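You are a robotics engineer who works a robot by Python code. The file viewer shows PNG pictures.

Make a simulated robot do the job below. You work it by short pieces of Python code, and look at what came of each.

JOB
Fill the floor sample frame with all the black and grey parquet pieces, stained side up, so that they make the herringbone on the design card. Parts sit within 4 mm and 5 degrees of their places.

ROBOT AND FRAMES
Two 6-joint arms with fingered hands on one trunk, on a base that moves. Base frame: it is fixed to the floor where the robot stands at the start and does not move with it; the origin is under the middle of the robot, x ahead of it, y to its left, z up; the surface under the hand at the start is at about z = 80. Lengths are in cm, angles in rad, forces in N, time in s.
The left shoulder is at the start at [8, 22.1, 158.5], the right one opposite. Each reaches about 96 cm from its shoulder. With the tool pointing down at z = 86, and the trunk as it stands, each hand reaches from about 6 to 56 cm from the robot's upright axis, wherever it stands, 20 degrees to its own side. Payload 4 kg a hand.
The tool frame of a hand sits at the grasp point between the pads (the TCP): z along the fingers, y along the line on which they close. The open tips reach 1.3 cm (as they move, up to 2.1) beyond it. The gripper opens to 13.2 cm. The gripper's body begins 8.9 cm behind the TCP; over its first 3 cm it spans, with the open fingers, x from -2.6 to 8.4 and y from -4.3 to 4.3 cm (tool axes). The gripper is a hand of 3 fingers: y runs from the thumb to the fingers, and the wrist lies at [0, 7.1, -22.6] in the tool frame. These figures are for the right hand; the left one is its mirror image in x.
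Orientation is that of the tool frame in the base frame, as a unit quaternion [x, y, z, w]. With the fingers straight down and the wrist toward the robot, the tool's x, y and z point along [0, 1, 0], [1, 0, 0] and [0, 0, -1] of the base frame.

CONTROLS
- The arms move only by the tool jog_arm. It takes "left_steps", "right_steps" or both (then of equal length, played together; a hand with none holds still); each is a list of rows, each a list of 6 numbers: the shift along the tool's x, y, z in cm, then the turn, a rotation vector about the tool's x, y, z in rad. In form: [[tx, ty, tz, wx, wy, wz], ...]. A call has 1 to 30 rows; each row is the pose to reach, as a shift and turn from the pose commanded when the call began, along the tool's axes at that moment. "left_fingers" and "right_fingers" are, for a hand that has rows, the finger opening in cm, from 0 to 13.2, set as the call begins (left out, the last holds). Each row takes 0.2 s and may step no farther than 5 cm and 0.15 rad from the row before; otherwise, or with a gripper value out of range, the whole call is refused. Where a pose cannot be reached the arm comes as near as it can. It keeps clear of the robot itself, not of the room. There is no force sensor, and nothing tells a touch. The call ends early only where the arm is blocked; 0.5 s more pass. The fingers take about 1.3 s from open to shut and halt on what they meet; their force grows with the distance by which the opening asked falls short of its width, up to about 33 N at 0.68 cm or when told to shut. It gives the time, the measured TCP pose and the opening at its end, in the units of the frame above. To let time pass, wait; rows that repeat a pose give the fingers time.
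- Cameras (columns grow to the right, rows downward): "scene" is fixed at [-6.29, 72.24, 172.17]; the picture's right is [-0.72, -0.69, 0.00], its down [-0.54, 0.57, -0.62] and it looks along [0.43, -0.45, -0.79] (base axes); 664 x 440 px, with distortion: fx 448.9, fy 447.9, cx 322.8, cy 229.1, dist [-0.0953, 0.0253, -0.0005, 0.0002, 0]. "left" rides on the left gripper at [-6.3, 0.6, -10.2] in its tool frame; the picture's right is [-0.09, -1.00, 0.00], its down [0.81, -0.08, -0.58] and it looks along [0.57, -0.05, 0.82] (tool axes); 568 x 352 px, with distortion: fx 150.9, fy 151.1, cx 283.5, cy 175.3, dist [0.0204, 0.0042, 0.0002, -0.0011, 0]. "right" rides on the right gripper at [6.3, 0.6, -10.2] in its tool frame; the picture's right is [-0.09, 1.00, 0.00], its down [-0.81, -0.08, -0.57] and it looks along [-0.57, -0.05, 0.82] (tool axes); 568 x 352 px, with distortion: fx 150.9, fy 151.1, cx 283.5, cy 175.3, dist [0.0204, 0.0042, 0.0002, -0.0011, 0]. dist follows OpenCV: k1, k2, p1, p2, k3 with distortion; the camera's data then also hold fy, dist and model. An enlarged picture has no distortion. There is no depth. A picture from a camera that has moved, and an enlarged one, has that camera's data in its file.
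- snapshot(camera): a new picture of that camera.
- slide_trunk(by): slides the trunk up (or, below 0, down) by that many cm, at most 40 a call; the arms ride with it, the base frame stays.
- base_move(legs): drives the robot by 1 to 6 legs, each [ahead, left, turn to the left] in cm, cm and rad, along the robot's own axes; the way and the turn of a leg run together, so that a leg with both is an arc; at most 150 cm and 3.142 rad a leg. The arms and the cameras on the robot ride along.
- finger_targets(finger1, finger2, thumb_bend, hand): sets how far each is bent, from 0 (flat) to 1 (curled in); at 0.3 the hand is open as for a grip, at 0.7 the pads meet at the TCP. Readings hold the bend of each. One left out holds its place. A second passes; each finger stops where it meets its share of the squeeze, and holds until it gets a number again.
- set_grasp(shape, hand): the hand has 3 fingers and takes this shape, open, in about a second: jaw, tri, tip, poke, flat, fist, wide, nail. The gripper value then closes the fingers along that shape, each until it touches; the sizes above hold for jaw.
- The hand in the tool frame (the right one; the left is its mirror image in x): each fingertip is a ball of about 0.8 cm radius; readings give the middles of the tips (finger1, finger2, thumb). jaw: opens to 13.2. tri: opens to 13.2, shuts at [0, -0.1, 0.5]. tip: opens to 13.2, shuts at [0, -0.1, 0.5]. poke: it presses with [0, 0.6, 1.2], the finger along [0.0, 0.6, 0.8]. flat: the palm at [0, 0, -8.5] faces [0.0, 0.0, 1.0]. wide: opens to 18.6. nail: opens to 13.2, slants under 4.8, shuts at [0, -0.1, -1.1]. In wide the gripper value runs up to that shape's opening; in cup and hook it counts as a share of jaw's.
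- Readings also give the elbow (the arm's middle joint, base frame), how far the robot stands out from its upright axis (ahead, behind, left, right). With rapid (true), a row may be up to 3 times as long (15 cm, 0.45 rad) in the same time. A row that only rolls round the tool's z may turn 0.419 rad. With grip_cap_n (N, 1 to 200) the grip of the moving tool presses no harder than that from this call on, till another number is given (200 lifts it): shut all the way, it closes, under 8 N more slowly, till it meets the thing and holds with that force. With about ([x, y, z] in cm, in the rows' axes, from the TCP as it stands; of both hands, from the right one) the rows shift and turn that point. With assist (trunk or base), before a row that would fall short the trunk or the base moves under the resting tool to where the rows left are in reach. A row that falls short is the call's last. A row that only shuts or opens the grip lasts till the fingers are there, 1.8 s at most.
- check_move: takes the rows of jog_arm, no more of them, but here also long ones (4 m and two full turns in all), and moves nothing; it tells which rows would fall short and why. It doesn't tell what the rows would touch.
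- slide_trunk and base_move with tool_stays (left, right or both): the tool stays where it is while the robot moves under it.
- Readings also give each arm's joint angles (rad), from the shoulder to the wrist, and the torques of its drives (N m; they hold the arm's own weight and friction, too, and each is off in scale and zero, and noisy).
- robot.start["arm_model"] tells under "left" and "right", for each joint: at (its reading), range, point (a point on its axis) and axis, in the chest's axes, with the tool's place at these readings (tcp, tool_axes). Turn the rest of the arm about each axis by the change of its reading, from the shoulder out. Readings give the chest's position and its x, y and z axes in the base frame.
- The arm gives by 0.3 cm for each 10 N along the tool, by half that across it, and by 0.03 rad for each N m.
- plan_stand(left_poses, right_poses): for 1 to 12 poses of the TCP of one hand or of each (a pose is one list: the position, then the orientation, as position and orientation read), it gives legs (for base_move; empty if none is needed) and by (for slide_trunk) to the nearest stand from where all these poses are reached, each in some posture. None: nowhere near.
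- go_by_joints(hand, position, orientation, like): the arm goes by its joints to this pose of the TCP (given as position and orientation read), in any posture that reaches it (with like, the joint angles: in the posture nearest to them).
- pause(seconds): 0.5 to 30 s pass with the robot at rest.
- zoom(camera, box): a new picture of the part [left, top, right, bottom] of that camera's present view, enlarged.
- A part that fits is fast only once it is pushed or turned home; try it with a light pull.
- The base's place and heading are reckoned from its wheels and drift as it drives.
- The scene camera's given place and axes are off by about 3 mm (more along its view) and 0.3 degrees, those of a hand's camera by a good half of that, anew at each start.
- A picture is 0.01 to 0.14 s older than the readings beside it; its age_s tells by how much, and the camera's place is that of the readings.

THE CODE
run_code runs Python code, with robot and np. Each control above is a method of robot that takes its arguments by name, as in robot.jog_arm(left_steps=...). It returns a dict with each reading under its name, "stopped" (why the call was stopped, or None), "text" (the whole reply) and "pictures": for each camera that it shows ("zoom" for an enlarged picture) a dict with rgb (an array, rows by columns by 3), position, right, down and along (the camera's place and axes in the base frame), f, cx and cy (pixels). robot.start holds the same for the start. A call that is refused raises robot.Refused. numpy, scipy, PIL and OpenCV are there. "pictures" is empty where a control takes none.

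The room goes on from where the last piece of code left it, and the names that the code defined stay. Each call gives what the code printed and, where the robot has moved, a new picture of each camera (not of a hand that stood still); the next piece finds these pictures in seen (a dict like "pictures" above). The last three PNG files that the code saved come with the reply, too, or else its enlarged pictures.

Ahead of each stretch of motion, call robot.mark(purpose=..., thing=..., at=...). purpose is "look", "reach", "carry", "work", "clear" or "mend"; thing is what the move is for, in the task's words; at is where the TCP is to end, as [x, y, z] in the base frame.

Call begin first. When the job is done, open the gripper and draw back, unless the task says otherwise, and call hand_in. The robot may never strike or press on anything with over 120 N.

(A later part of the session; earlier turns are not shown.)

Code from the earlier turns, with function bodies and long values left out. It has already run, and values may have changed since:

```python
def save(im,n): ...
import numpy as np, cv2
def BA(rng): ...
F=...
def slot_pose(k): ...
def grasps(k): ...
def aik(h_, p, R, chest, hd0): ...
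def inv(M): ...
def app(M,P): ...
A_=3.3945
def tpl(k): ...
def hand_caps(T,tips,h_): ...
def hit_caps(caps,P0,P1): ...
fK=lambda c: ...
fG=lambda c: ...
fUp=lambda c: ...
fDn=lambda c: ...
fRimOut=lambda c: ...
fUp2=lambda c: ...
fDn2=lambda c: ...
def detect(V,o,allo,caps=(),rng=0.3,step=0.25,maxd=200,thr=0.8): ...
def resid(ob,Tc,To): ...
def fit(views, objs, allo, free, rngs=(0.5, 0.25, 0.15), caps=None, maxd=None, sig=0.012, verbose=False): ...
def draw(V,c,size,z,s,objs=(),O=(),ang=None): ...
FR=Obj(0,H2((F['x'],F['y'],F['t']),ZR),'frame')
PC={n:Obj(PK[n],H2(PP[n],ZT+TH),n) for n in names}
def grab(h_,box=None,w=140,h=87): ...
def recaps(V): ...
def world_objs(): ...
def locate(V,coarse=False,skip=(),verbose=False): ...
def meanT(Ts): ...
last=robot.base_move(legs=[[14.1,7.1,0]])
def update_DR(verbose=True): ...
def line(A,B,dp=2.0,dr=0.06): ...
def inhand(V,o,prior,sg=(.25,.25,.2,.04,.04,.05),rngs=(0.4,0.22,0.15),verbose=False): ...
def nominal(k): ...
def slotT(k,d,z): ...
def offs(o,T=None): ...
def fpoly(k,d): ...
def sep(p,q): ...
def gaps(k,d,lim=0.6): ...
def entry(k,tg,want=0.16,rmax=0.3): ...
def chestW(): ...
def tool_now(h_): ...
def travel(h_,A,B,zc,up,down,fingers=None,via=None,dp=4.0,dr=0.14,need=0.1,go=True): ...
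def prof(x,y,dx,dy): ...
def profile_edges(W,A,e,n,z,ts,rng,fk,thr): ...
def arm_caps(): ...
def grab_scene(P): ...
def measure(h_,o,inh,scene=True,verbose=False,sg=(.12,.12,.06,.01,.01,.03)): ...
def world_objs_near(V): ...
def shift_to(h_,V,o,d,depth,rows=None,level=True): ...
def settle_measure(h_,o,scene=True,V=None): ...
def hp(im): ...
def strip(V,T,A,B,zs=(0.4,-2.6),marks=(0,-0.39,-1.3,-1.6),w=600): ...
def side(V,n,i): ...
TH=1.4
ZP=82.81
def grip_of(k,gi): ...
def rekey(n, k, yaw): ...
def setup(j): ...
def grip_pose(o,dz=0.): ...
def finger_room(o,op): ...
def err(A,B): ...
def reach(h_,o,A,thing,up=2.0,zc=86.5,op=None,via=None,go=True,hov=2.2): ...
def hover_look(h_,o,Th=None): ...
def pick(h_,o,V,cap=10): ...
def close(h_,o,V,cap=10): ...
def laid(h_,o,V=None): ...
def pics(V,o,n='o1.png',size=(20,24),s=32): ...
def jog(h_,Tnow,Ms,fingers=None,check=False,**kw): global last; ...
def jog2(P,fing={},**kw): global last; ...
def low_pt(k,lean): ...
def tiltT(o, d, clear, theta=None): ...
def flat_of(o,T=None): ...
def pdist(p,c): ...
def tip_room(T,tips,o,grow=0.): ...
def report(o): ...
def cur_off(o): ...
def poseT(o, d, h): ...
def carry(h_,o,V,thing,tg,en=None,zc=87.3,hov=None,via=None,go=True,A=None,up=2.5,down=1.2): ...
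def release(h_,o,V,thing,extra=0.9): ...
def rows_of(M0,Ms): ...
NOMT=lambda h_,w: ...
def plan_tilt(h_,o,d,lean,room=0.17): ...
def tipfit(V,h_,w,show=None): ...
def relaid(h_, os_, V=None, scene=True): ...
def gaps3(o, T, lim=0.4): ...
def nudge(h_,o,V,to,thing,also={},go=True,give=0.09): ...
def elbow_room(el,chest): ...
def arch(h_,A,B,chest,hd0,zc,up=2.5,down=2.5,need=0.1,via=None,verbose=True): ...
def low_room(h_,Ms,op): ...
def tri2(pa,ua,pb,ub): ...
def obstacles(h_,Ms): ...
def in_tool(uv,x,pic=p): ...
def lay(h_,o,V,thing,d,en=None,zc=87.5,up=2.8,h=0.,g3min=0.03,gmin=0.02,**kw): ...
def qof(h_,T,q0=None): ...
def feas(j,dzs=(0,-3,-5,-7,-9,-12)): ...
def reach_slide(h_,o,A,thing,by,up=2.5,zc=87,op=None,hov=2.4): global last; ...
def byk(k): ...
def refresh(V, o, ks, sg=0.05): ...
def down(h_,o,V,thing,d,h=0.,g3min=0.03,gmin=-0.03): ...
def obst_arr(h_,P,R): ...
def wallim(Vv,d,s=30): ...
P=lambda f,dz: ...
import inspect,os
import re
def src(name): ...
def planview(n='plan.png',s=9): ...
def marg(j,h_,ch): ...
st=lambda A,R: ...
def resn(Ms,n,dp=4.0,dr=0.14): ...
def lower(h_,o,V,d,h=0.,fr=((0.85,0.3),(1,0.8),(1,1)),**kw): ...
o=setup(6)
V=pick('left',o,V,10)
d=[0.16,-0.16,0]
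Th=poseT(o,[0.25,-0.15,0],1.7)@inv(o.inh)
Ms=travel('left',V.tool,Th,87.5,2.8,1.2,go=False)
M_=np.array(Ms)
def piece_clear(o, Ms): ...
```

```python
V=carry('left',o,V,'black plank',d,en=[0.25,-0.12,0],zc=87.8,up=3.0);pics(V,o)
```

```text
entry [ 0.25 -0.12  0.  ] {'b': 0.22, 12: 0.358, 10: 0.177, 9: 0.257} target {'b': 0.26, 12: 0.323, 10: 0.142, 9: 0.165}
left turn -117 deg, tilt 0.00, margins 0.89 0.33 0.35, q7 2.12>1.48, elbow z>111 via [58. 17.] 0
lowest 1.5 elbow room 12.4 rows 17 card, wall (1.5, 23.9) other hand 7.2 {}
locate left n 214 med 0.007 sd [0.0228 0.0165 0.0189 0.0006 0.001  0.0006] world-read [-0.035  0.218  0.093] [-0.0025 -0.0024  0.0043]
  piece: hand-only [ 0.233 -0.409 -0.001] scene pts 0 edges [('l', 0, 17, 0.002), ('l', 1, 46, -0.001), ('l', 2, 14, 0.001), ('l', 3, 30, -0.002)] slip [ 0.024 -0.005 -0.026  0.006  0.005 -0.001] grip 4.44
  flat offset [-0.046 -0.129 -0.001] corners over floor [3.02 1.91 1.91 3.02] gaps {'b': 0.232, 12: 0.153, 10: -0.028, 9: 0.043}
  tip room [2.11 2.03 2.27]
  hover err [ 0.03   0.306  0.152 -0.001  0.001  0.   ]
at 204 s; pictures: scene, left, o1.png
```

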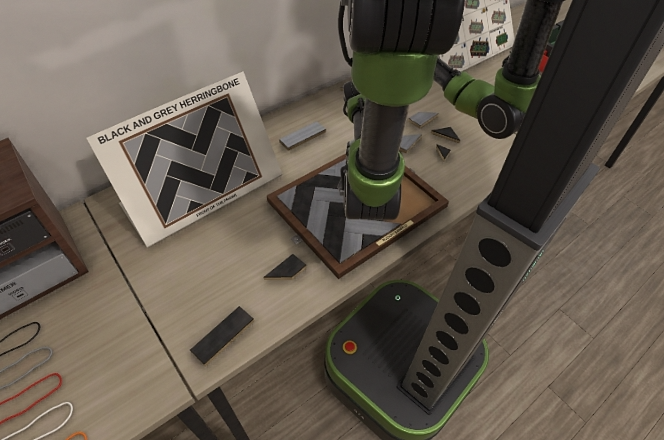

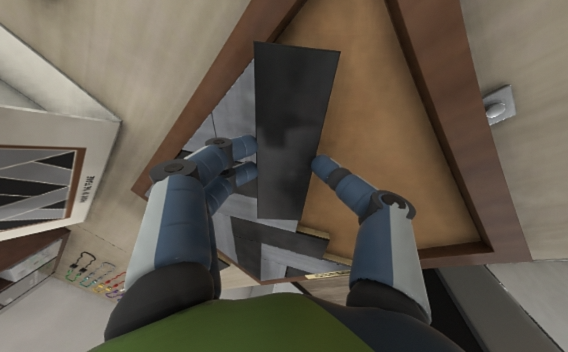

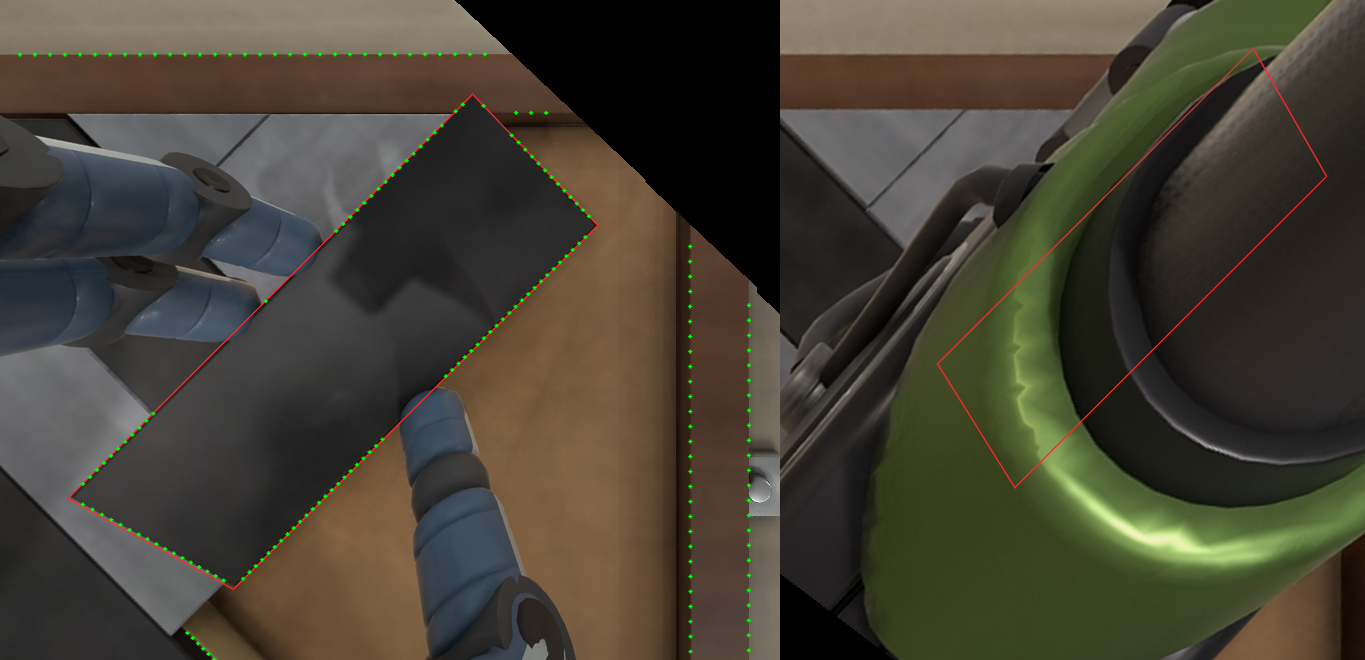

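```python
V=lower('left',o,V,[0.17,-0.17,0],h=0.02,fr=((0.95,0.2),(1,0.75),(1,1)))
g3=gaps3(o,o.T);g=gaps(o.k,cur_off(o));print(g3)
if min(g3.values())>0.05 and min(g.values())>0.06:
    V=release('left',o,V,'black plank');nudge('left',o,V,[-0.06,-0.06,0],'black plank',go=False,give=0.12)
pics(V,o)
```

```text
locate left n 203 med 0.006 sd [0.0215 0.0183 0.0201 0.001  0.001  0.0005] world-read [-0.063  0.072  0.047] [-0.002  -0.0013  0.0053]
  piece: hand-only [ 0.436 -0.434 -0.   ] scene pts 0 edges [('l', 0, 16, 0.001), ('l', 1, 46, -0.0), ('l', 2, 15, 0.001), ('l', 3, 3, -0.009)] slip [-0.001  0.003  0.005  0.002  0.002 -0.   ] grip 4.44
  flat offset [ 0.152 -0.153  0.   ] corners over floor [1.22 0.1  0.09 1.21] gaps {'b': 0.252, 12: 0.312, 10: 0.131, 9: 0.164}
  tip room [0.32 0.22 0.45]
  asked [-0.061 -0.198 -1.802  0.007  0.    -0.001] err [ 0.002  0.002 -0.014  0.005 -0.005  0.   ] torq [-0.53, 8.37, 0.35, 10.41, 0.45, -0.13, 0.08]
{10: 0.265, 9: 0.166}
locate left n 196 med 0.005 sd [0.0212 0.019  0.0205 0.0011 0.001  0.0005] world-read [0.021 0.267 0.173] [-0.001  -0.001   0.0056]
  free fit: top [ 0.    0.   -0.01 -0.01] sd z [0.15 0.03 0.03]
  laid L1 13 sd [0.162 0.118 0.008] edges [('l', 2, 17, -0.0)]
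  offset [ 0.097 -0.207  0.002] gaps {'b': 0.299, 12: 0.312, 10: 0.137, 9: 0.082}
  shift on release [-0.054 -0.055  0.002]
gap [0.704] tip heights [2.67 2.67 1.16] move [-0.74  0.73] tip room [0.4 0.4 0.2] [0.4 0.4 0.2]
at 207 s; pictures: scene, left, o1.png
```

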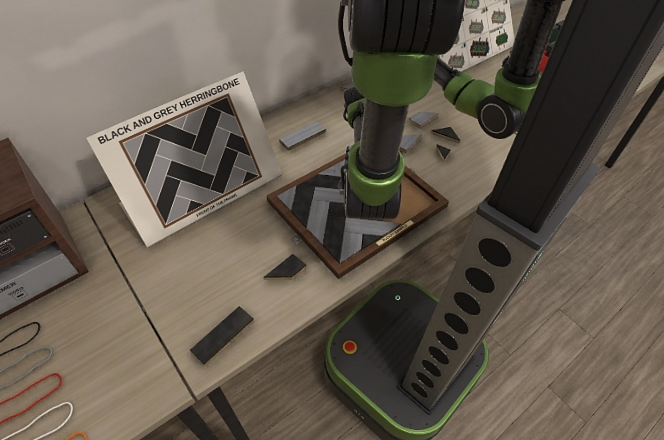

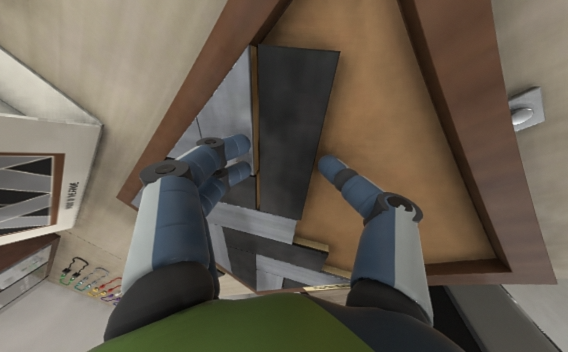

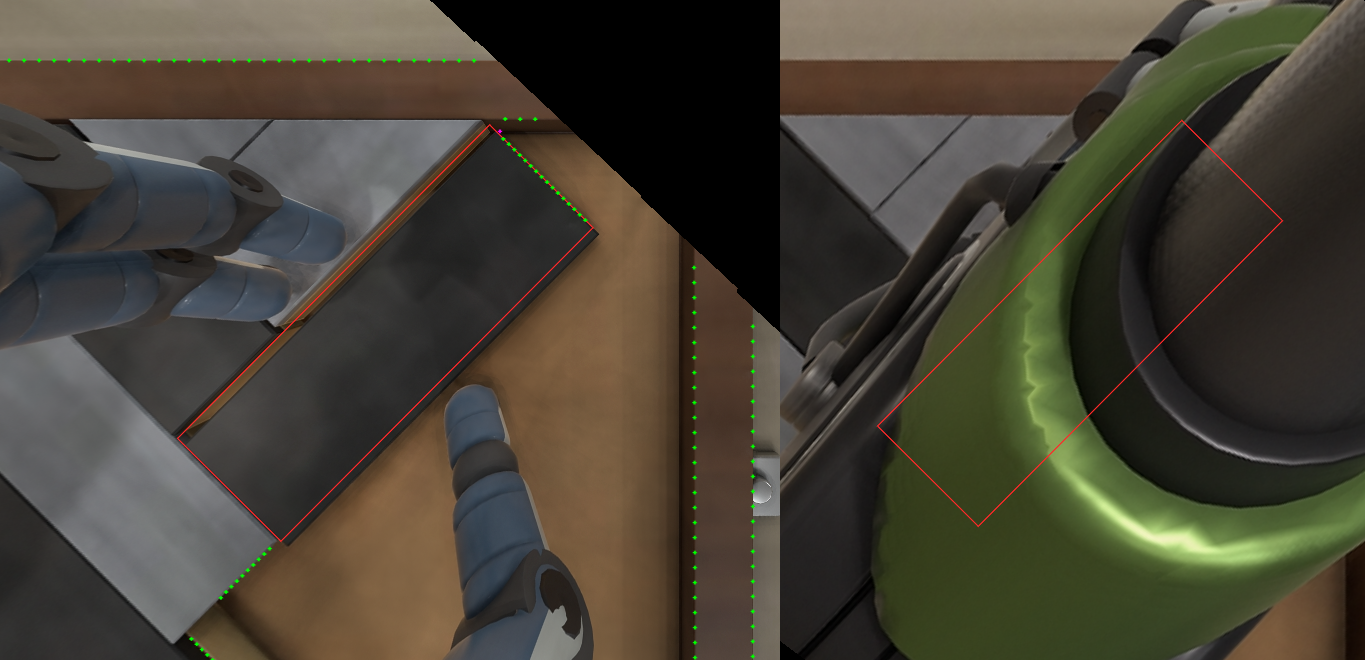

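```python
o.T=slotT(13,[0.32,-0.43,0],ZP);V=laid('left',o,V);pics(V,o)
nudge('left',o,V,[-0.06,-0.06,0],'black plank',go=False,give=0.12)
```

```text
free fit: top [-0. -0.  0. -0.] sd z [0.15  0.028 0.029]
  laid L1 13 sd [0.007 0.008 0.001] edges [('l', 1, 53, 0.0), ('l', 2, 17, 0.0)]
  offset [ 0.309 -0.418  0.002] gaps {'b': 0.51, 10: 0.435, 9: 0.084}
gap [0.406] tip heights [2.67 2.67 1.16] move [-0.741  0.73 ] tip room [0.4 0.4 0.2] [0.4 0.4 0.2]
at 207 s; pictures: o1.png
```

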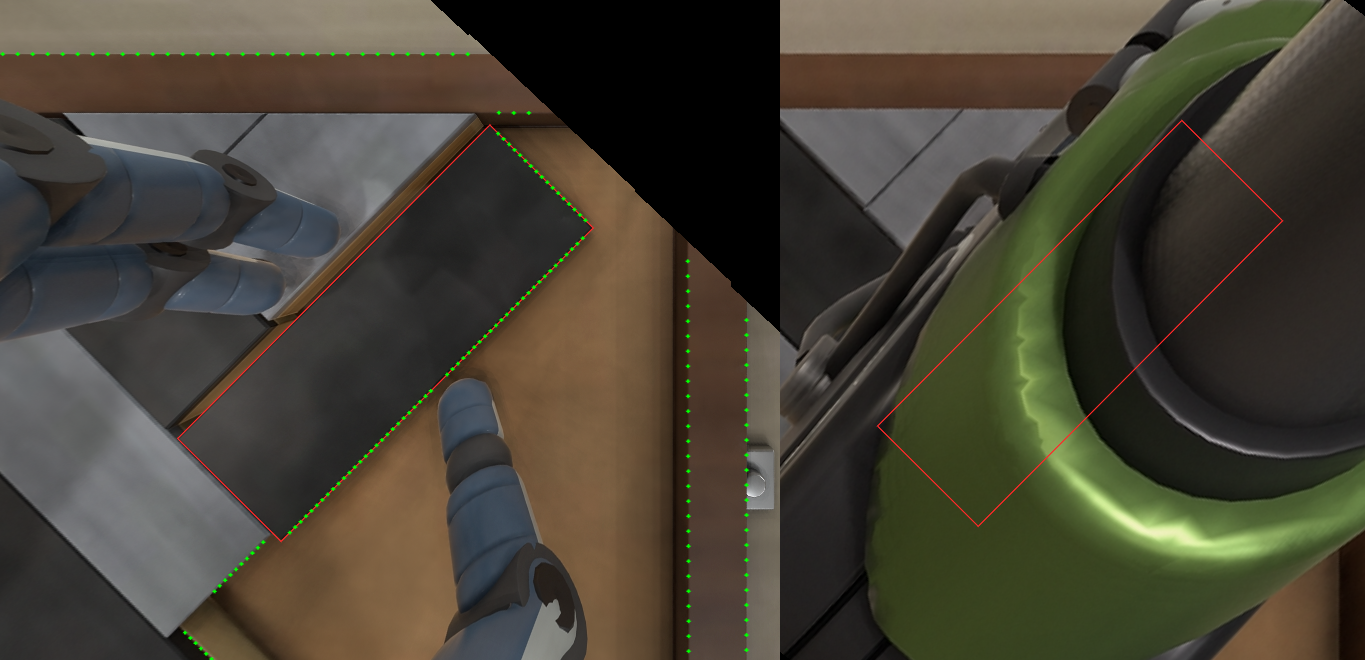

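```python
def release(h_,o,V,thing,extra=0.9):
    robot.mark(purpose='clear',thing=thing,at=V.tool[:3,3].tolist())
    d0=cur_off(o);jog(h_,V.tool,[V.tool],fingers=o.g[2]+extra)
    o.T=slotT(o.k,d0+(np.r_[o.lean*0.2,0] if getattr(o,'theta',0) else 0),ZP)
    V=laid(h_,o);print('  shift on release',(offs(o)-d0).round(3));return V
V=nudge('left',o,V,[-0.09,-0.025,0],'black plank',also={byk(10):[-0.07,-0.09,-0.003]},give=0.12);pics(V,o)
```

```text
gap [0.406] tip heights [2.67 2.67 1.16] move [-0.771  0.765] tip room [0.4 0.4 0.2] [0.4 0.4 0.2]
locate left n 172 med 0.006 sd [0.0215 0.0342 0.0268 0.0016 0.0012 0.0008] world-read [-0.117  0.183  0.021] [-0.0007 -0.0018  0.0049]
   L1 13 offset [-0.011 -0.065  0.003] sd [0.007 0.008 0.001] gaps {'b': 0.156, 12: 0.134, 10: 0.103, 9: 0.105} [('l', 1, 46, 0.0), ('l', 2, 17, 0.0)]
   R1 10 offset [-0.07  -0.103  0.001] sd [0.033 0.148 0.005] gaps {'b': 0.186, 13: 0.103, 12: 0.097, 1: 0.226, 2: -0.046, 9: 0.005, 11: 0.155} [('s', 3, 24, -0.0)]
  hand err [-0.035 -0.125  0.017 -0.002  0.     0.   ]
at 207 s; pictures: scene, left, o1.png
```

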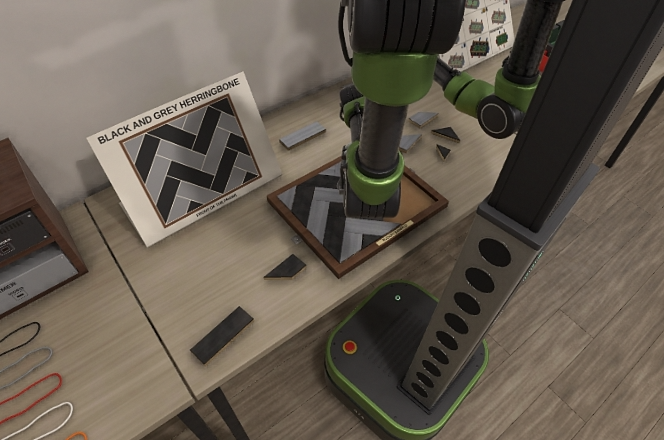

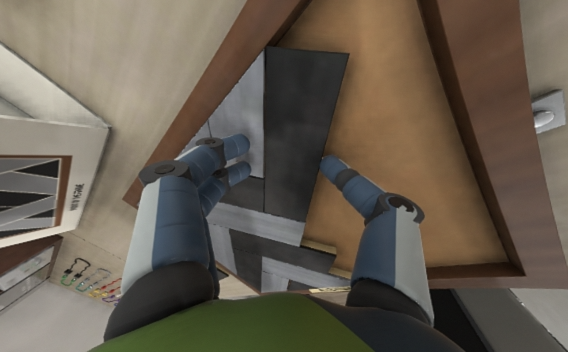

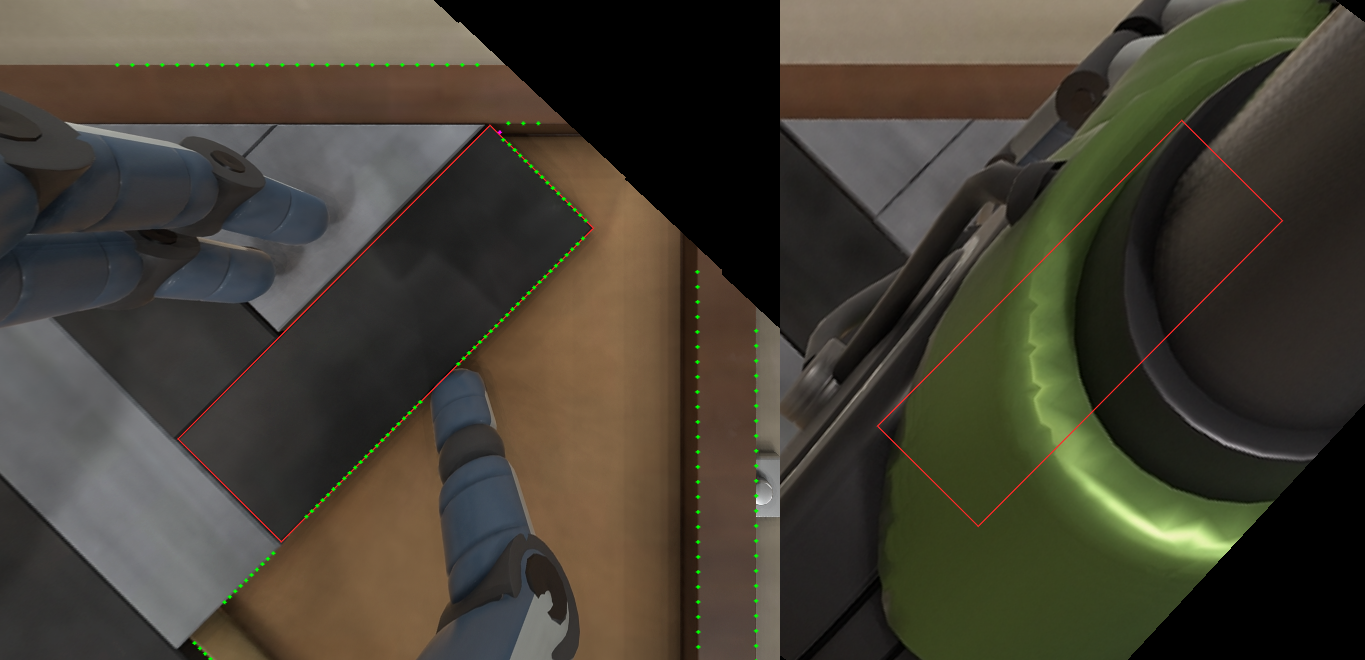

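```python
byk(10).T=slotT(10,[-0.015,-0.14,0.],ZP)
o=setup(55);print(o.g)
reach('left',o,V.tool,'grey plank',up=2.6,zc=87.0,go=False)
print(obstacles('left',[grip_pose(o)]),aik('left',grip_pose(o)[:3,3],grip_pose(o)[:3,:3],chestW(),0.))
```

```text
(array([ 0., -0.]), np.float64(2.356194490192345), np.float64(4.719870642765626))
finger room 9.0
left turn -225 deg, tilt 0.34, margins 0.38 0.12 0.49, q7 1.43>-2.51, elbow z>112 via [60. -1.] 0
lowest 1.1 elbow room 13.8 rows 30 card, wall (4.9, 6.6) other hand 4.0 {'rapid': True}
[]
(5.1, 6.6) (array([-0.59900774,  0.46818607,  0.        ,  0.83190872, -0.43215383, -0.70759365, -2.456028  ]), np.float64(0.37050872412115154), array([ 38.43317152,  17.39055749, 117.42881042]))
at 207 s; pictures: scene
```

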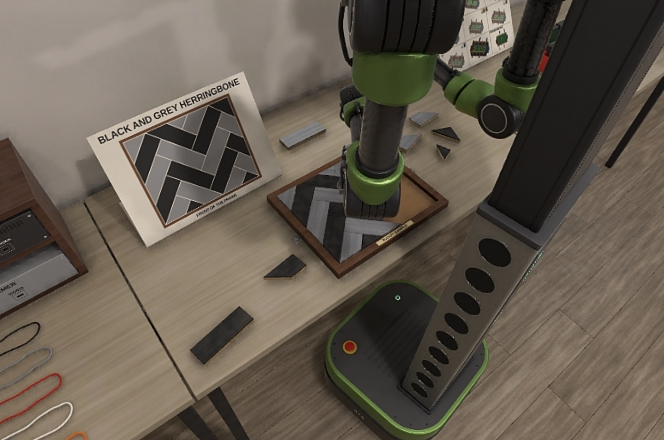

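```python
def segd(a,b,c,d):
    t=np.linspace(0,1,21)[:,None];return np.linalg.norm((a+(b-a)*t)[:,None]-(c+(d-c)*t)[None],axis=-1).min()
def arm_pts(h_,T):
    el=aik(h_,T[:3,3],T[:3,:3],chestW(),0.)[2];sh=chestW()+[7.6,22.1 if h_=='left' else -22.1,0];return [sh,el,app(T,[0,7.1,-22.6]),app(T,[0,0,-8.])]
def arm_gap(h_,Ms,To=None):
    o_='left' if h_=='right' else 'right';Q=arm_pts(o_,tool_now(o_) if To is None else To);out=[]
    for M in Ms:
        P=arm_pts(h_,M);out.append(min(segd(P[i],P[i+1],Q[j],Q[j+1]) for i in range(3) for j in range(3)))
    return np.round(out,0)
print(arm_pts('right',tool_now('right')),last['right_elbow'])
for j in (54,55):
    o=setup(j);G=grip_pose(o);o.inh=inv(G)@o.T;o.lean=np.array([1,-1])/2**.5;o.theta=0.23;o.clear=0.1
    Tp=poseT(o,[0.15,-0.15,0],0)@inv(o.inh);print(j,aik('left',Tp[:3,3],Tp[:3,:3],chestW(),0.)[:2])
    Th=poseT(o,[0.15,-0.15,0],1.7)@inv(o.inh);Ms=arch('left',G,Th,chestW(),0.,87.5,3,1.2);print(arm_gap('left',Ms[::5]+[Tp]),obstacles('left',Ms),piece_clear(o,Ms))
Ms=arch('left',V.tool,grip_pose(o,2.2),chestW(),0.,87,2.6,0.8);print(arm_gap('left',Ms[::5]))
```

```text
[array([ 21.56526855, -15.27404373, 149.10538758]), array([ 19.19429086, -14.85651544, 111.4921381 ]), array([ 53.07830707, -20.51468723, 112.5044998 ]), array([ 58.21302689, -25.39038351,  97.89517955])] [18.92, -14.36, 111.33]
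54 (array([-1.32854141, -0.02152352, -0.        ,  1.4891494 , -0.86367406, -1.81086033, -1.25120737]), np.float64(0.19626967354372726))
left turn 45 deg, tilt 0.00, margins 0.37 0.15 0.16, q7 -2.46>-1.29, elbow z>111 via [64. -4.] 0
[24. 23. 22. 20. 19. 17. 16. 14. 13. 12. 12. 11. 11. 12.] (4.9, 6.6) (7.5, np.float64(0.6))
Traceback (most recent call last):
  File "code128", line 12, in <module>
    o=setup(j);G=grip_pose(o);o.inh=inv(G)@o.T;o.lean=np.array([1,-1])/2**.5;o.theta=0.23;o.clear=0.1
  File "code12", line 4, in grasps
    p=templ(k,G['a'],G['g']);N=normals(p);E=np.linalg.norm(np.roll(p,-1,0)-p,axis=1);i=int(np.argmax(E));n=-N[i]
              ~^^^^^
IndexError: only integers, slices (`:`), ellipsis (`...`), numpy.newaxis (`None`) and integer or boolean arrays are valid indices
at 207 s; pictures: none, as the robot has not moved
```

```python
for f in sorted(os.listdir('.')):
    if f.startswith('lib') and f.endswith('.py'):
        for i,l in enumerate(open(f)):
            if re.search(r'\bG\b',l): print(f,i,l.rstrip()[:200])
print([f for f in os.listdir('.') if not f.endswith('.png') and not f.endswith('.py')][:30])
import gc
c=[x for x in gc.get_objects() if isinstance(x,dict) and len(x)<8 and 'a' in x and 'g' in x];print(c)
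print(A_,A_*2**.5-4.719870642765626)
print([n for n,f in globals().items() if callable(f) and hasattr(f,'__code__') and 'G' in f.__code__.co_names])
```

```text
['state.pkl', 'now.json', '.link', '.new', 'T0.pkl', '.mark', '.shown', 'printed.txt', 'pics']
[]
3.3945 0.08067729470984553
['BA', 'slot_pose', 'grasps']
at 207 s; pictures: none, as the robot has not moved
```

```python
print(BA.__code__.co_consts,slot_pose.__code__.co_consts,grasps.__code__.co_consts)
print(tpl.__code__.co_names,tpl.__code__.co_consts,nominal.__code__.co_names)
p=tpl(14);E=np.linalg.norm(np.roll(p,-1,0)-p,axis=1);print(E)
a_=(E.max()-E.min())/2/2**.5;g_=a_*2**.5-E.min();print(a_,g_)
import pickle
try:
    S_=pickle.load(open('state.pkl','rb'));print(type(S_),[ (type(x), x if isinstance(x,dict) and len(x)<8 else '') for x in (S_ if not isinstance(S_,dict) else S_.values())][:6])
except Exception as e: print(e)
```

```text
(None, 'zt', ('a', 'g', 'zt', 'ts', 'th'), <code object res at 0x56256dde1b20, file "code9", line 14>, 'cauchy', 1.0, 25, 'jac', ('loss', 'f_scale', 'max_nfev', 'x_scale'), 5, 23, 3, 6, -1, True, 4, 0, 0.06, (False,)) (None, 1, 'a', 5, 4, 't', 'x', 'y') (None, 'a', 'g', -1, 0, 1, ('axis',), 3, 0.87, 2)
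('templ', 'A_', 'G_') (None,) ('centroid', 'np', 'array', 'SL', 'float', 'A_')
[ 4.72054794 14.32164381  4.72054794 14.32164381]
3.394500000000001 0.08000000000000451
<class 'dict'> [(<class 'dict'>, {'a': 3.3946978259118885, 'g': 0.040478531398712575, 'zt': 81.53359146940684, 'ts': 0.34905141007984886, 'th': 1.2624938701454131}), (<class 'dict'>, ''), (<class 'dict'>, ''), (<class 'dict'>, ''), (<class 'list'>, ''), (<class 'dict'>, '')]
at 207 s; pictures: none, as the robot has not moved
```

```python
G=dict(list(S_.values())[0]);print(list(S_.keys()),G,grip_of(14,0))
for j in (55,):
    o=setup(j);Tg_=grip_pose(o);o.inh=inv(Tg_)@o.T;o.lean=np.array([1,-1])/2**.5;o.theta=0.23;o.clear=0.1
    Tp=poseT(o,[0.15,-0.15,0],0)@inv(o.inh);print(j,aik('left',Tp[:3,3],Tp[:3,:3],chestW(),0.)[:2])
    Th=poseT(o,[0.15,-0.15,0],1.7)@inv(o.inh);Ms=arch('left',Tg_,Th,chestW(),0.,88.5,3,1.2);print(arm_gap('left',Ms[::5]+[Tp]),obstacles('left',Ms),piece_clear(o,Ms))
Ms=arch('left',V.tool,grip_pose(o,2.2),chestW(),0.,87,2.6,0.8);print(arm_gap('left',Ms[::5]))
```

```text
['G', 'F', 'PP', 'PK', 'jobs', 'ASG', 'cS', 'cL', 'cR'] {'a': 3.3946978259118885, 'g': 0.040478531398712575, 'zt': 81.53359146940684, 'ts': 0.34905141007984886, 'th': 1.2624938701454131} (array([ 0., -0.]), np.float64(2.356194490192345), np.float64(4.719870642765626))
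55 (array([-0.94541428, -0.10751163, -0.        ,  1.6737615 ,  0.4619982 , -1.56894962,  1.57214891]), np.float64(0.43818038339504684))
left turn 225 deg, tilt 0.40, margins 0.37 0.13 0.39, q7 -2.46>1.59, elbow z>111 via [56. -1.] 0
[24. 22. 20. 19. 18. 18. 20. 22. 23. 22. 21. 20. 20. 20.] (4.9, 6.6) (6.7, np.float64(0.7))
left turn -225 deg, tilt 0.34, margins 0.38 0.12 0.49, q7 1.43>-2.51, elbow z>112 via [60. -1.] 0
[21. 21. 22. 22. 22. 22. 20. 19. 18. 19. 20. 22. 23.]
at 207 s; pictures: none, as the robot has not moved
```

```python
o=setup(55)
V=reach('left',o,V.tool,'grey plank',up=2.8,zc=87.5);pics(V,o)
```

```text
finger room 9.0
left turn -225 deg, tilt 0.34, margins 0.38 0.11 0.49, q7 1.43>-2.51, elbow z>112 via [60. -1.] 0
lowest 1.5 elbow room 13.8 rows 30 card, wall (4.9, 6.6) other hand 3.9 {'rapid': True}
locate left n 268 med 0.006 sd [0.0087 0.0127 0.0158 0.0006 0.0004 0.0005] world-read [-0.055  0.084 -0.006] [-0.      0.0012  0.001 ]
  hover err [ 0.073 -0.12  -0.188 -0.002  0.007 -0.002]
  piece refit [ 0.     0.018 -0.002] 144 0.005
at 214 s; pictures: scene, left, o1.png
```

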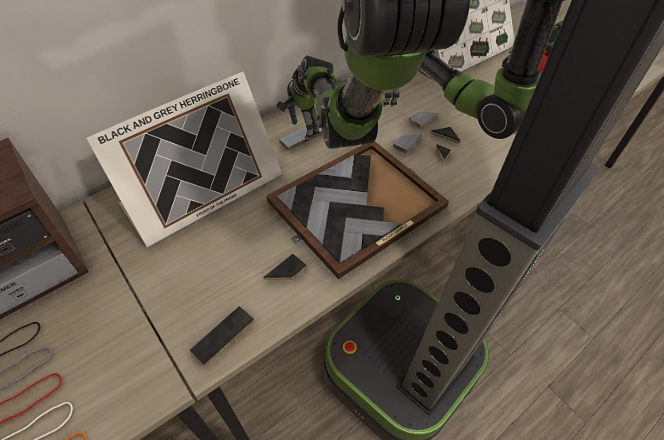

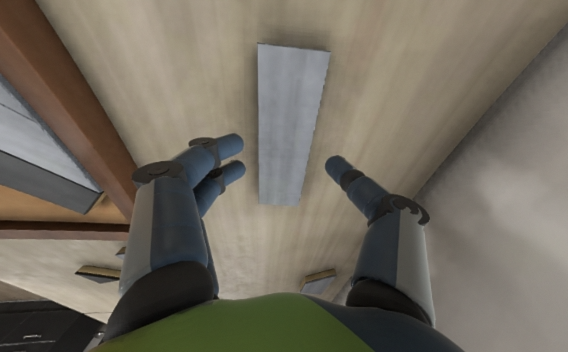

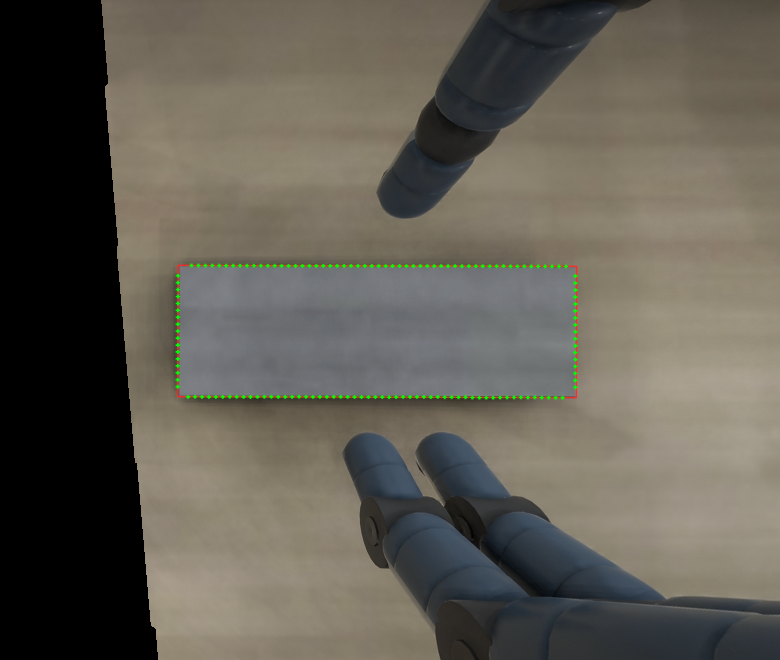

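```python
def scene_check(apply=False,s=32):
    qs=[q for q in PC.values() if getattr(q,'placed',False)];Sv=grab_scene(np.vstack([FR.poly()] if False else [q.poly() for q in qs]));allo=[FR]+list(PC.values())
    T0=[q.T.copy() for q in qs];d0=[offs(q) for q in qs]
    f=fit([Sv],qs,allo,[(q,(.1,.1,0,0,0,.01),q.T.copy()) for q in qs],rngs=(0.2,0.15))
    for q,d,sd in sorted(zip(qs,d0,f['sd']),key=lambda x:x[0].k): print(q.k,d.round(3),'->',offs(q).round(3),'sd',sd[[0,1,5]].round(3))
    if not apply:
        for q,T in zip(qs,T0): q.T=T
    save(draw(Sv,FR.T[:2,3],(32,40),ZP,s,qs,f['O']),'sc.png');return Sv
Sv0=scene_check()
V=pick('left',o,V,10)
```

```text
1 [-0.011  0.007  0.011] -> [-0.011  0.009  0.01 ] sd [0.018 0.099 0.005]
2 [ 0.031 -0.061 -0.008] -> [ 0.031 -0.061 -0.008] sd [0.1  0.1  0.01]
3 [-0.005  0.016 -0.004] -> [-0.005  0.016 -0.004] sd [0.1  0.1  0.01]
4 [-0.043  0.11  -0.001] -> [-0.043  0.11  -0.001] sd [0.1  0.1  0.01]
5 [-0.06   0.119 -0.002] -> [-0.06   0.119 -0.002] sd [0.1  0.1  0.01]
6 [ 0.082 -0.047 -0.001] -> [ 0.085 -0.049 -0.001] sd [0.059 0.081 0.006]
7 [-0.069  0.042 -0.004] -> [-0.075  0.036 -0.005] sd [0.084 0.066 0.006]
8 [-0.057 -0.018 -0.007] -> [-0.057 -0.014 -0.003] sd [0.017 0.022 0.005]
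9 [ 0.048 -0.156 -0.004] -> [ 0.044 -0.151 -0.002] sd [0.059 0.081 0.006]
10 [-0.015 -0.14   0.   ] -> [-0.015 -0.114 -0.   ] sd [0.026 0.099 0.005]
11 [-0.02  -0.035 -0.005] -> [-0.02  -0.012 -0.002] sd [0.018 0.099 0.005]
12 [-0.086 -0.054  0.002] -> [-0.086 -0.023  0.002] sd [0.025 0.099 0.01 ]
13 [-0.011 -0.065  0.003] -> [-0.021 -0.055  0.003] sd [0.059 0.081 0.001]
locate left n 222 med 0.003 sd [0.0085 0.0174 0.0138 0.0012 0.0005 0.0005] world-read [-0.023 -0.052  0.008] [-0.0015  0.0018  0.0008]
  grip pose err [ 0.034 -0.034 -0.064 -0.    -0.003 -0.002]
locate left n 82 med 0.003 sd [0.0922 0.0786 0.0751 0.0019 0.0018 0.0023] world-read [ 0.067 -0.001  0.062] [-0.001   0.0004  0.0004]
  grip 4.48 hand moved [ 0.111  0.051  0.054  0.001 -0.001 -0.   ]
piece R2 n 119 med 0.003 sd [0.0051 0.0091 0.0133 0.0024 0.0037 0.001 ] moved [ 0.161  0.042  0.071 -0.002 -0.001 -0.001] top z 81.643 tips z [-0.34 -0.27 -0.11]
at 217 s; pictures: scene, left, sc.png
```

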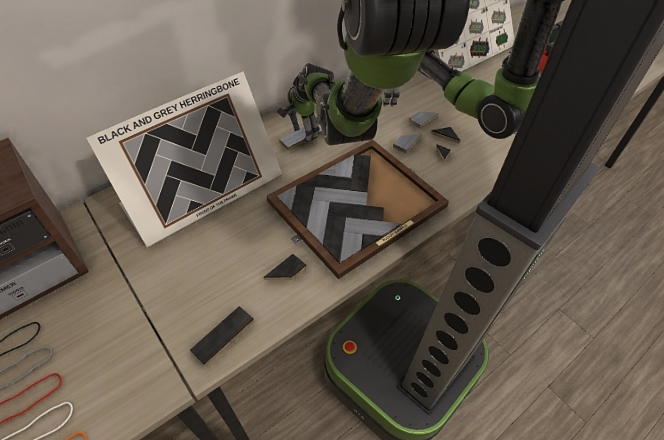

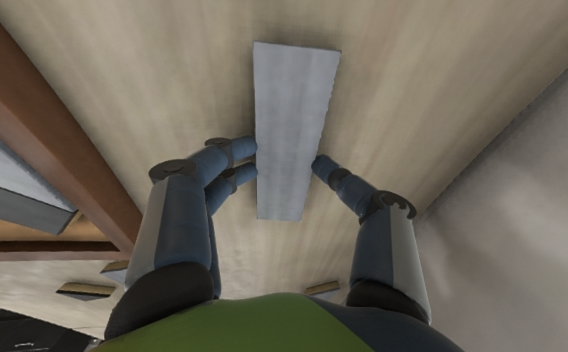

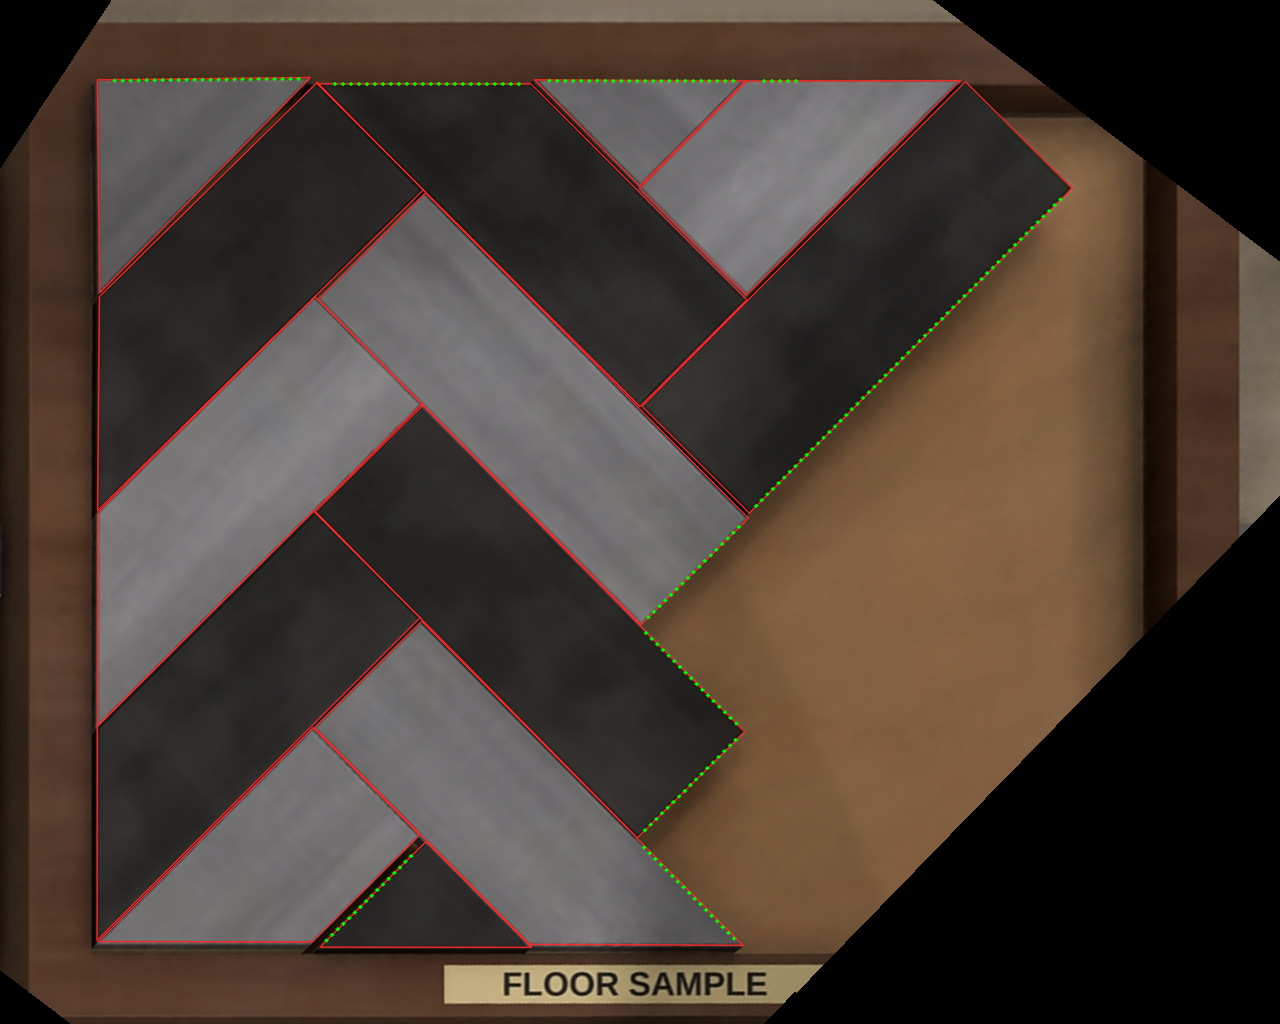

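```python
d=[0.14,-0.14,0];print(gaps(14,d));plan_tilt('left',o,d,[1,-1]);o.clear=max(o.clear,0.1)
V=carry('left',o,V,'grey plank',d,en=[0.25,-0.15,0],zc=89.0,up=3.2);pics(V,o)
```

```text
{13: 0.221, 8: 0.15, 9: 0.125}
theta 0.23 clear 0.16 tip room [0.23 0.22 0.26] [0.35 0.35 0.13] q [-0.95 -0.11 -0.    1.68  0.46 -1.57  1.57] margin 0.44
entry [ 0.25 -0.15  0.  ] {13: 0.306, 8: 0.222, 9: 0.21} target {13: 0.221, 8: 0.15, 9: 0.125}
left turn 225 deg, tilt 0.40, margins 0.39 0.12 0.39, q7 -2.46>1.60, elbow z>111 via [56. -1.] 0
lowest 1.7 elbow room 12.3 rows 30 card, wall (4.8, 6.5) other hand 3.6 {'rapid': True}
locate left n 384 med 0.008 sd [0.018  0.0107 0.0083 0.0004 0.0005 0.0004] world-read [-0.097  0.067 -0.052] [-0.0019  0.0015  0.0035]
  piece: hand-only [ 0.452 -0.559  0.001] scene pts 0 edges [('l', 0, 17, -0.002), ('l', 1, 46, 0.001), ('l', 2, 15, -0.001), ('l', 3, 31, 0.002)] slip [-0.005  0.01   0.002  0.005 -0.007  0.   ] grip 4.47
  flat offset [ 0.201 -0.282 -0.001] corners over floor [2.93 1.87 2.01 3.07] gaps {13: 0.364, 8: 0.095, 9: 0.268}
  tip room [2.   1.93 2.1 ]
  hover err [-0.137  0.086  0.071 -0.003  0.001  0.001]
at 224 s; pictures: scene, left, o1.png
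```

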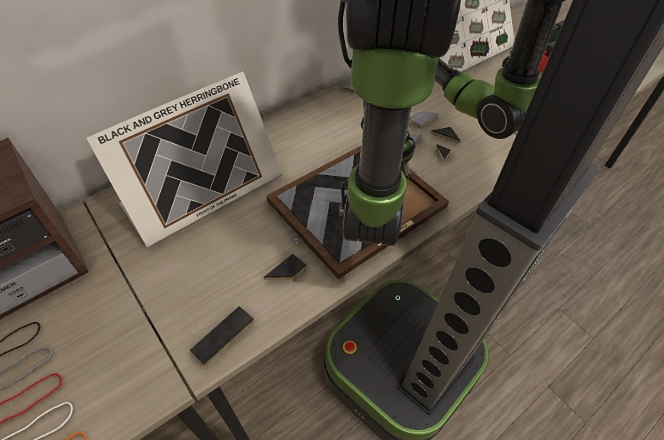

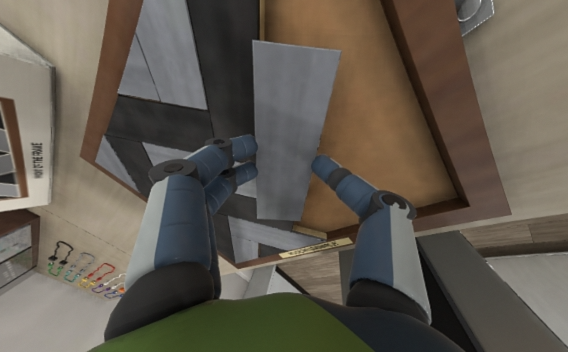

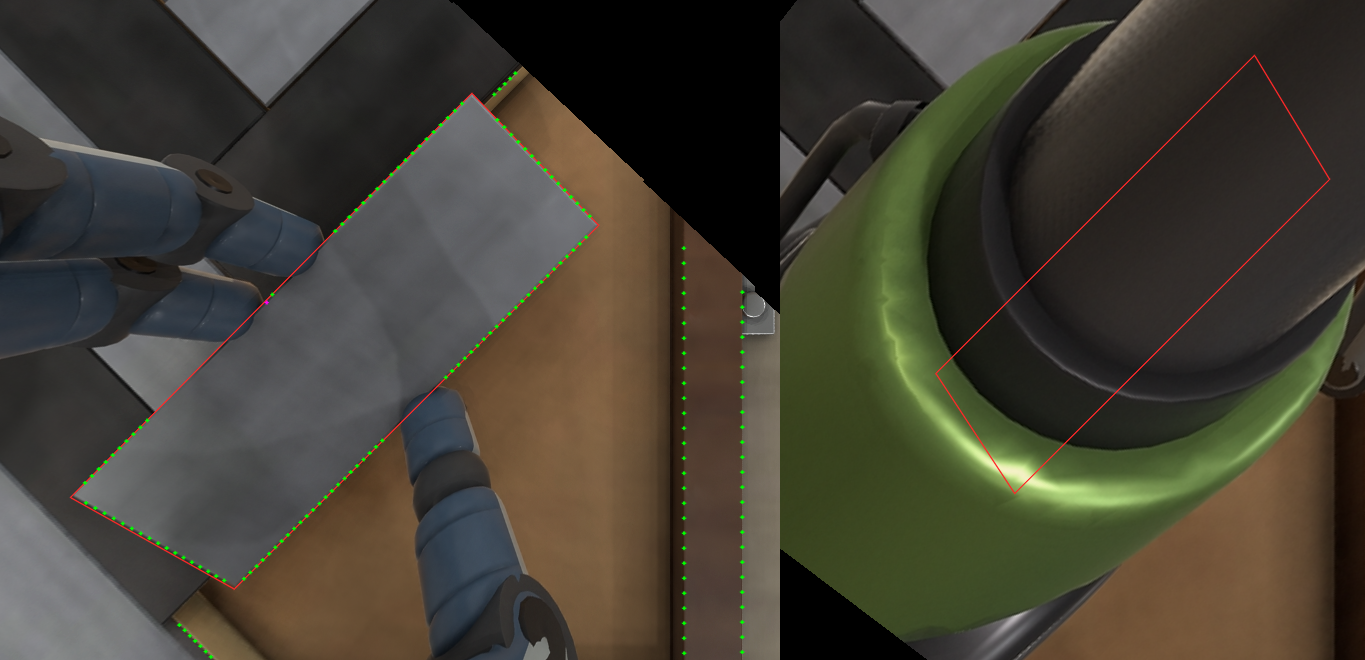

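```python
V=lower('left',o,V,[0.14,-0.16,0],h=0.02,fr=((0.8,0.35),(1,0.85),(1,1)))
g3=gaps3(o,o.T);g=gaps(o.k,cur_off(o));print(g3)
if min(g3.values())>0.05 and min(g.values())>0.05:
    V=release('left',o,V,'grey plank');nudge('left',o,V,[-0.06,-0.03,0],'grey plank',go=False,give=0.12)
pics(V,o)
```

```text
locate left n 349 med 0.009 sd [0.0206 0.0122 0.0097 0.0005 0.0006 0.0005] world-read [-0.163  0.056  0.05 ] [-0.0003  0.0007  0.0034]
  piece: hand-only [ 0.424 -0.397  0.   ] scene pts 0 edges [('l', 0, 17, -0.0), ('l', 1, 46, 0.001), ('l', 2, 17, -0.0), ('l', 3, 4, 0.003)] slip [ 0.     0.001  0.    -0.    -0.    -0.   ] grip 4.47
  flat offset [ 0.148 -0.129  0.001] corners over floor [1.36 0.27 0.23 1.32] gaps {13: 0.22, 8: 0.163, 9: 0.124}
  tip room [0.32 0.28 0.4 ]
  asked [ 0.135  0.019 -1.755 -0.004  0.01   0.002] err [ 0.029 -0.02   0.076  0.004 -0.     0.001] torq [-0.42, 7.22, 0.32, 9.93, 0.45, -0.03, 0.05]
{13: 0.347, 8: 0.167, 9: 0.25}
locate left n 390 med 0.008 sd [0.0144 0.0105 0.0092 0.0005 0.0005 0.0004] world-read [-0.178  0.046  0.038] [-0.0006  0.0002  0.0026]
  free fit: top [0.   0.   0.01 0.01] sd z [0.15  0.028 0.03 ]
  laid R2 14 sd [0.006 0.008 0.001] edges [('l', 1, 55, 0.0), ('l', 2, 17, 0.0)]
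  offset [ 0.355 -0.289 -0.002] gaps {13: 0.474, 8: 0.202, 9: 0.378}
  shift on release [ 0.206 -0.161 -0.002]
gap [0.441] tip heights [2.71 2.73 1.17] move [-0.811  0.656] tip room [0.44 0.46 0.21] [0.44 0.46 0.21]
at 226 s; pictures: scene, left, o1.png
```

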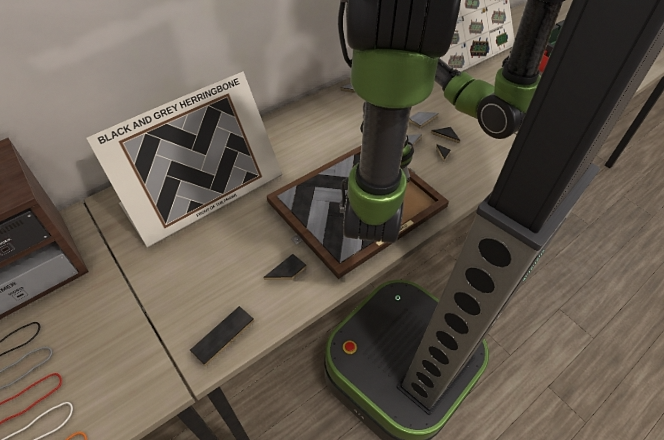

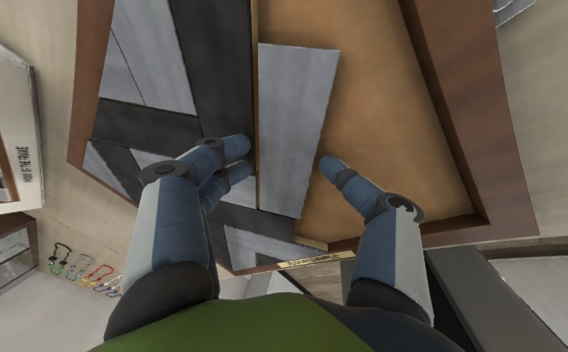

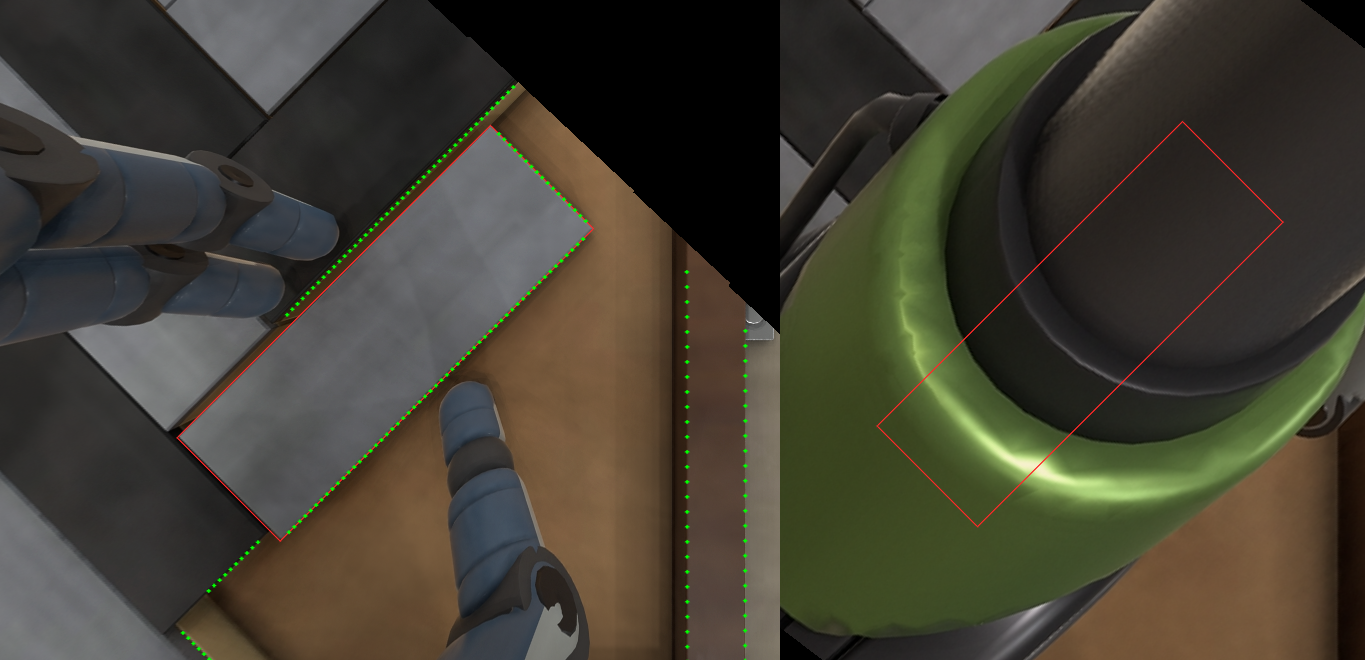

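```python
V=nudge('left',o,V,[-0.15,0.0,0],'grey plank',also={byk(9):[-0.07,-0.04,-0.003],byk(13):[-0.06,-0.02,0.002]},give=0.12);pics(V,o)
```

```text
gap [0.441] tip heights [2.71 2.73 1.17] move [-0.901  0.686] tip room [0.44 0.46 0.21] [0.44 0.46 0.21]
locate left n 345 med 0.008 sd [0.0208 0.0125 0.0092 0.0004 0.0005 0.0005] world-read [-0.011  0.061  0.038] [ 0.001  -0.0018  0.0029]
   R2 14 offset [-0.004  0.003  0.005] sd [0.007 0.008 0.001] gaps {13: 0.032, 8: 0.138, 9: 0.101} [('l', 1, 49, 0.0), ('l', 2, 16, 0.0)]
   R6 9 offset [-0.07  -0.04  -0.003] sd [0.15 0.15 0.02] gaps {13: 0.108, 2: -0.049, 10: 0.027, 14: 0.101, 8: 0.014, 3: 0.007} []
   L1 13 offset [-0.034 -0.046  0.   ] sd [0.099 0.126 0.016] gaps {'b': 0.145, 12: 0.106, 10: 0.001, 14: 0.032, 9: 0.108} [('l', 1, 6, 0.0)]
  hand err [-0.082 -0.097 -0.09  -0.001  0.002  0.   ]
at 227 s; pictures: scene, left, o1.png
```

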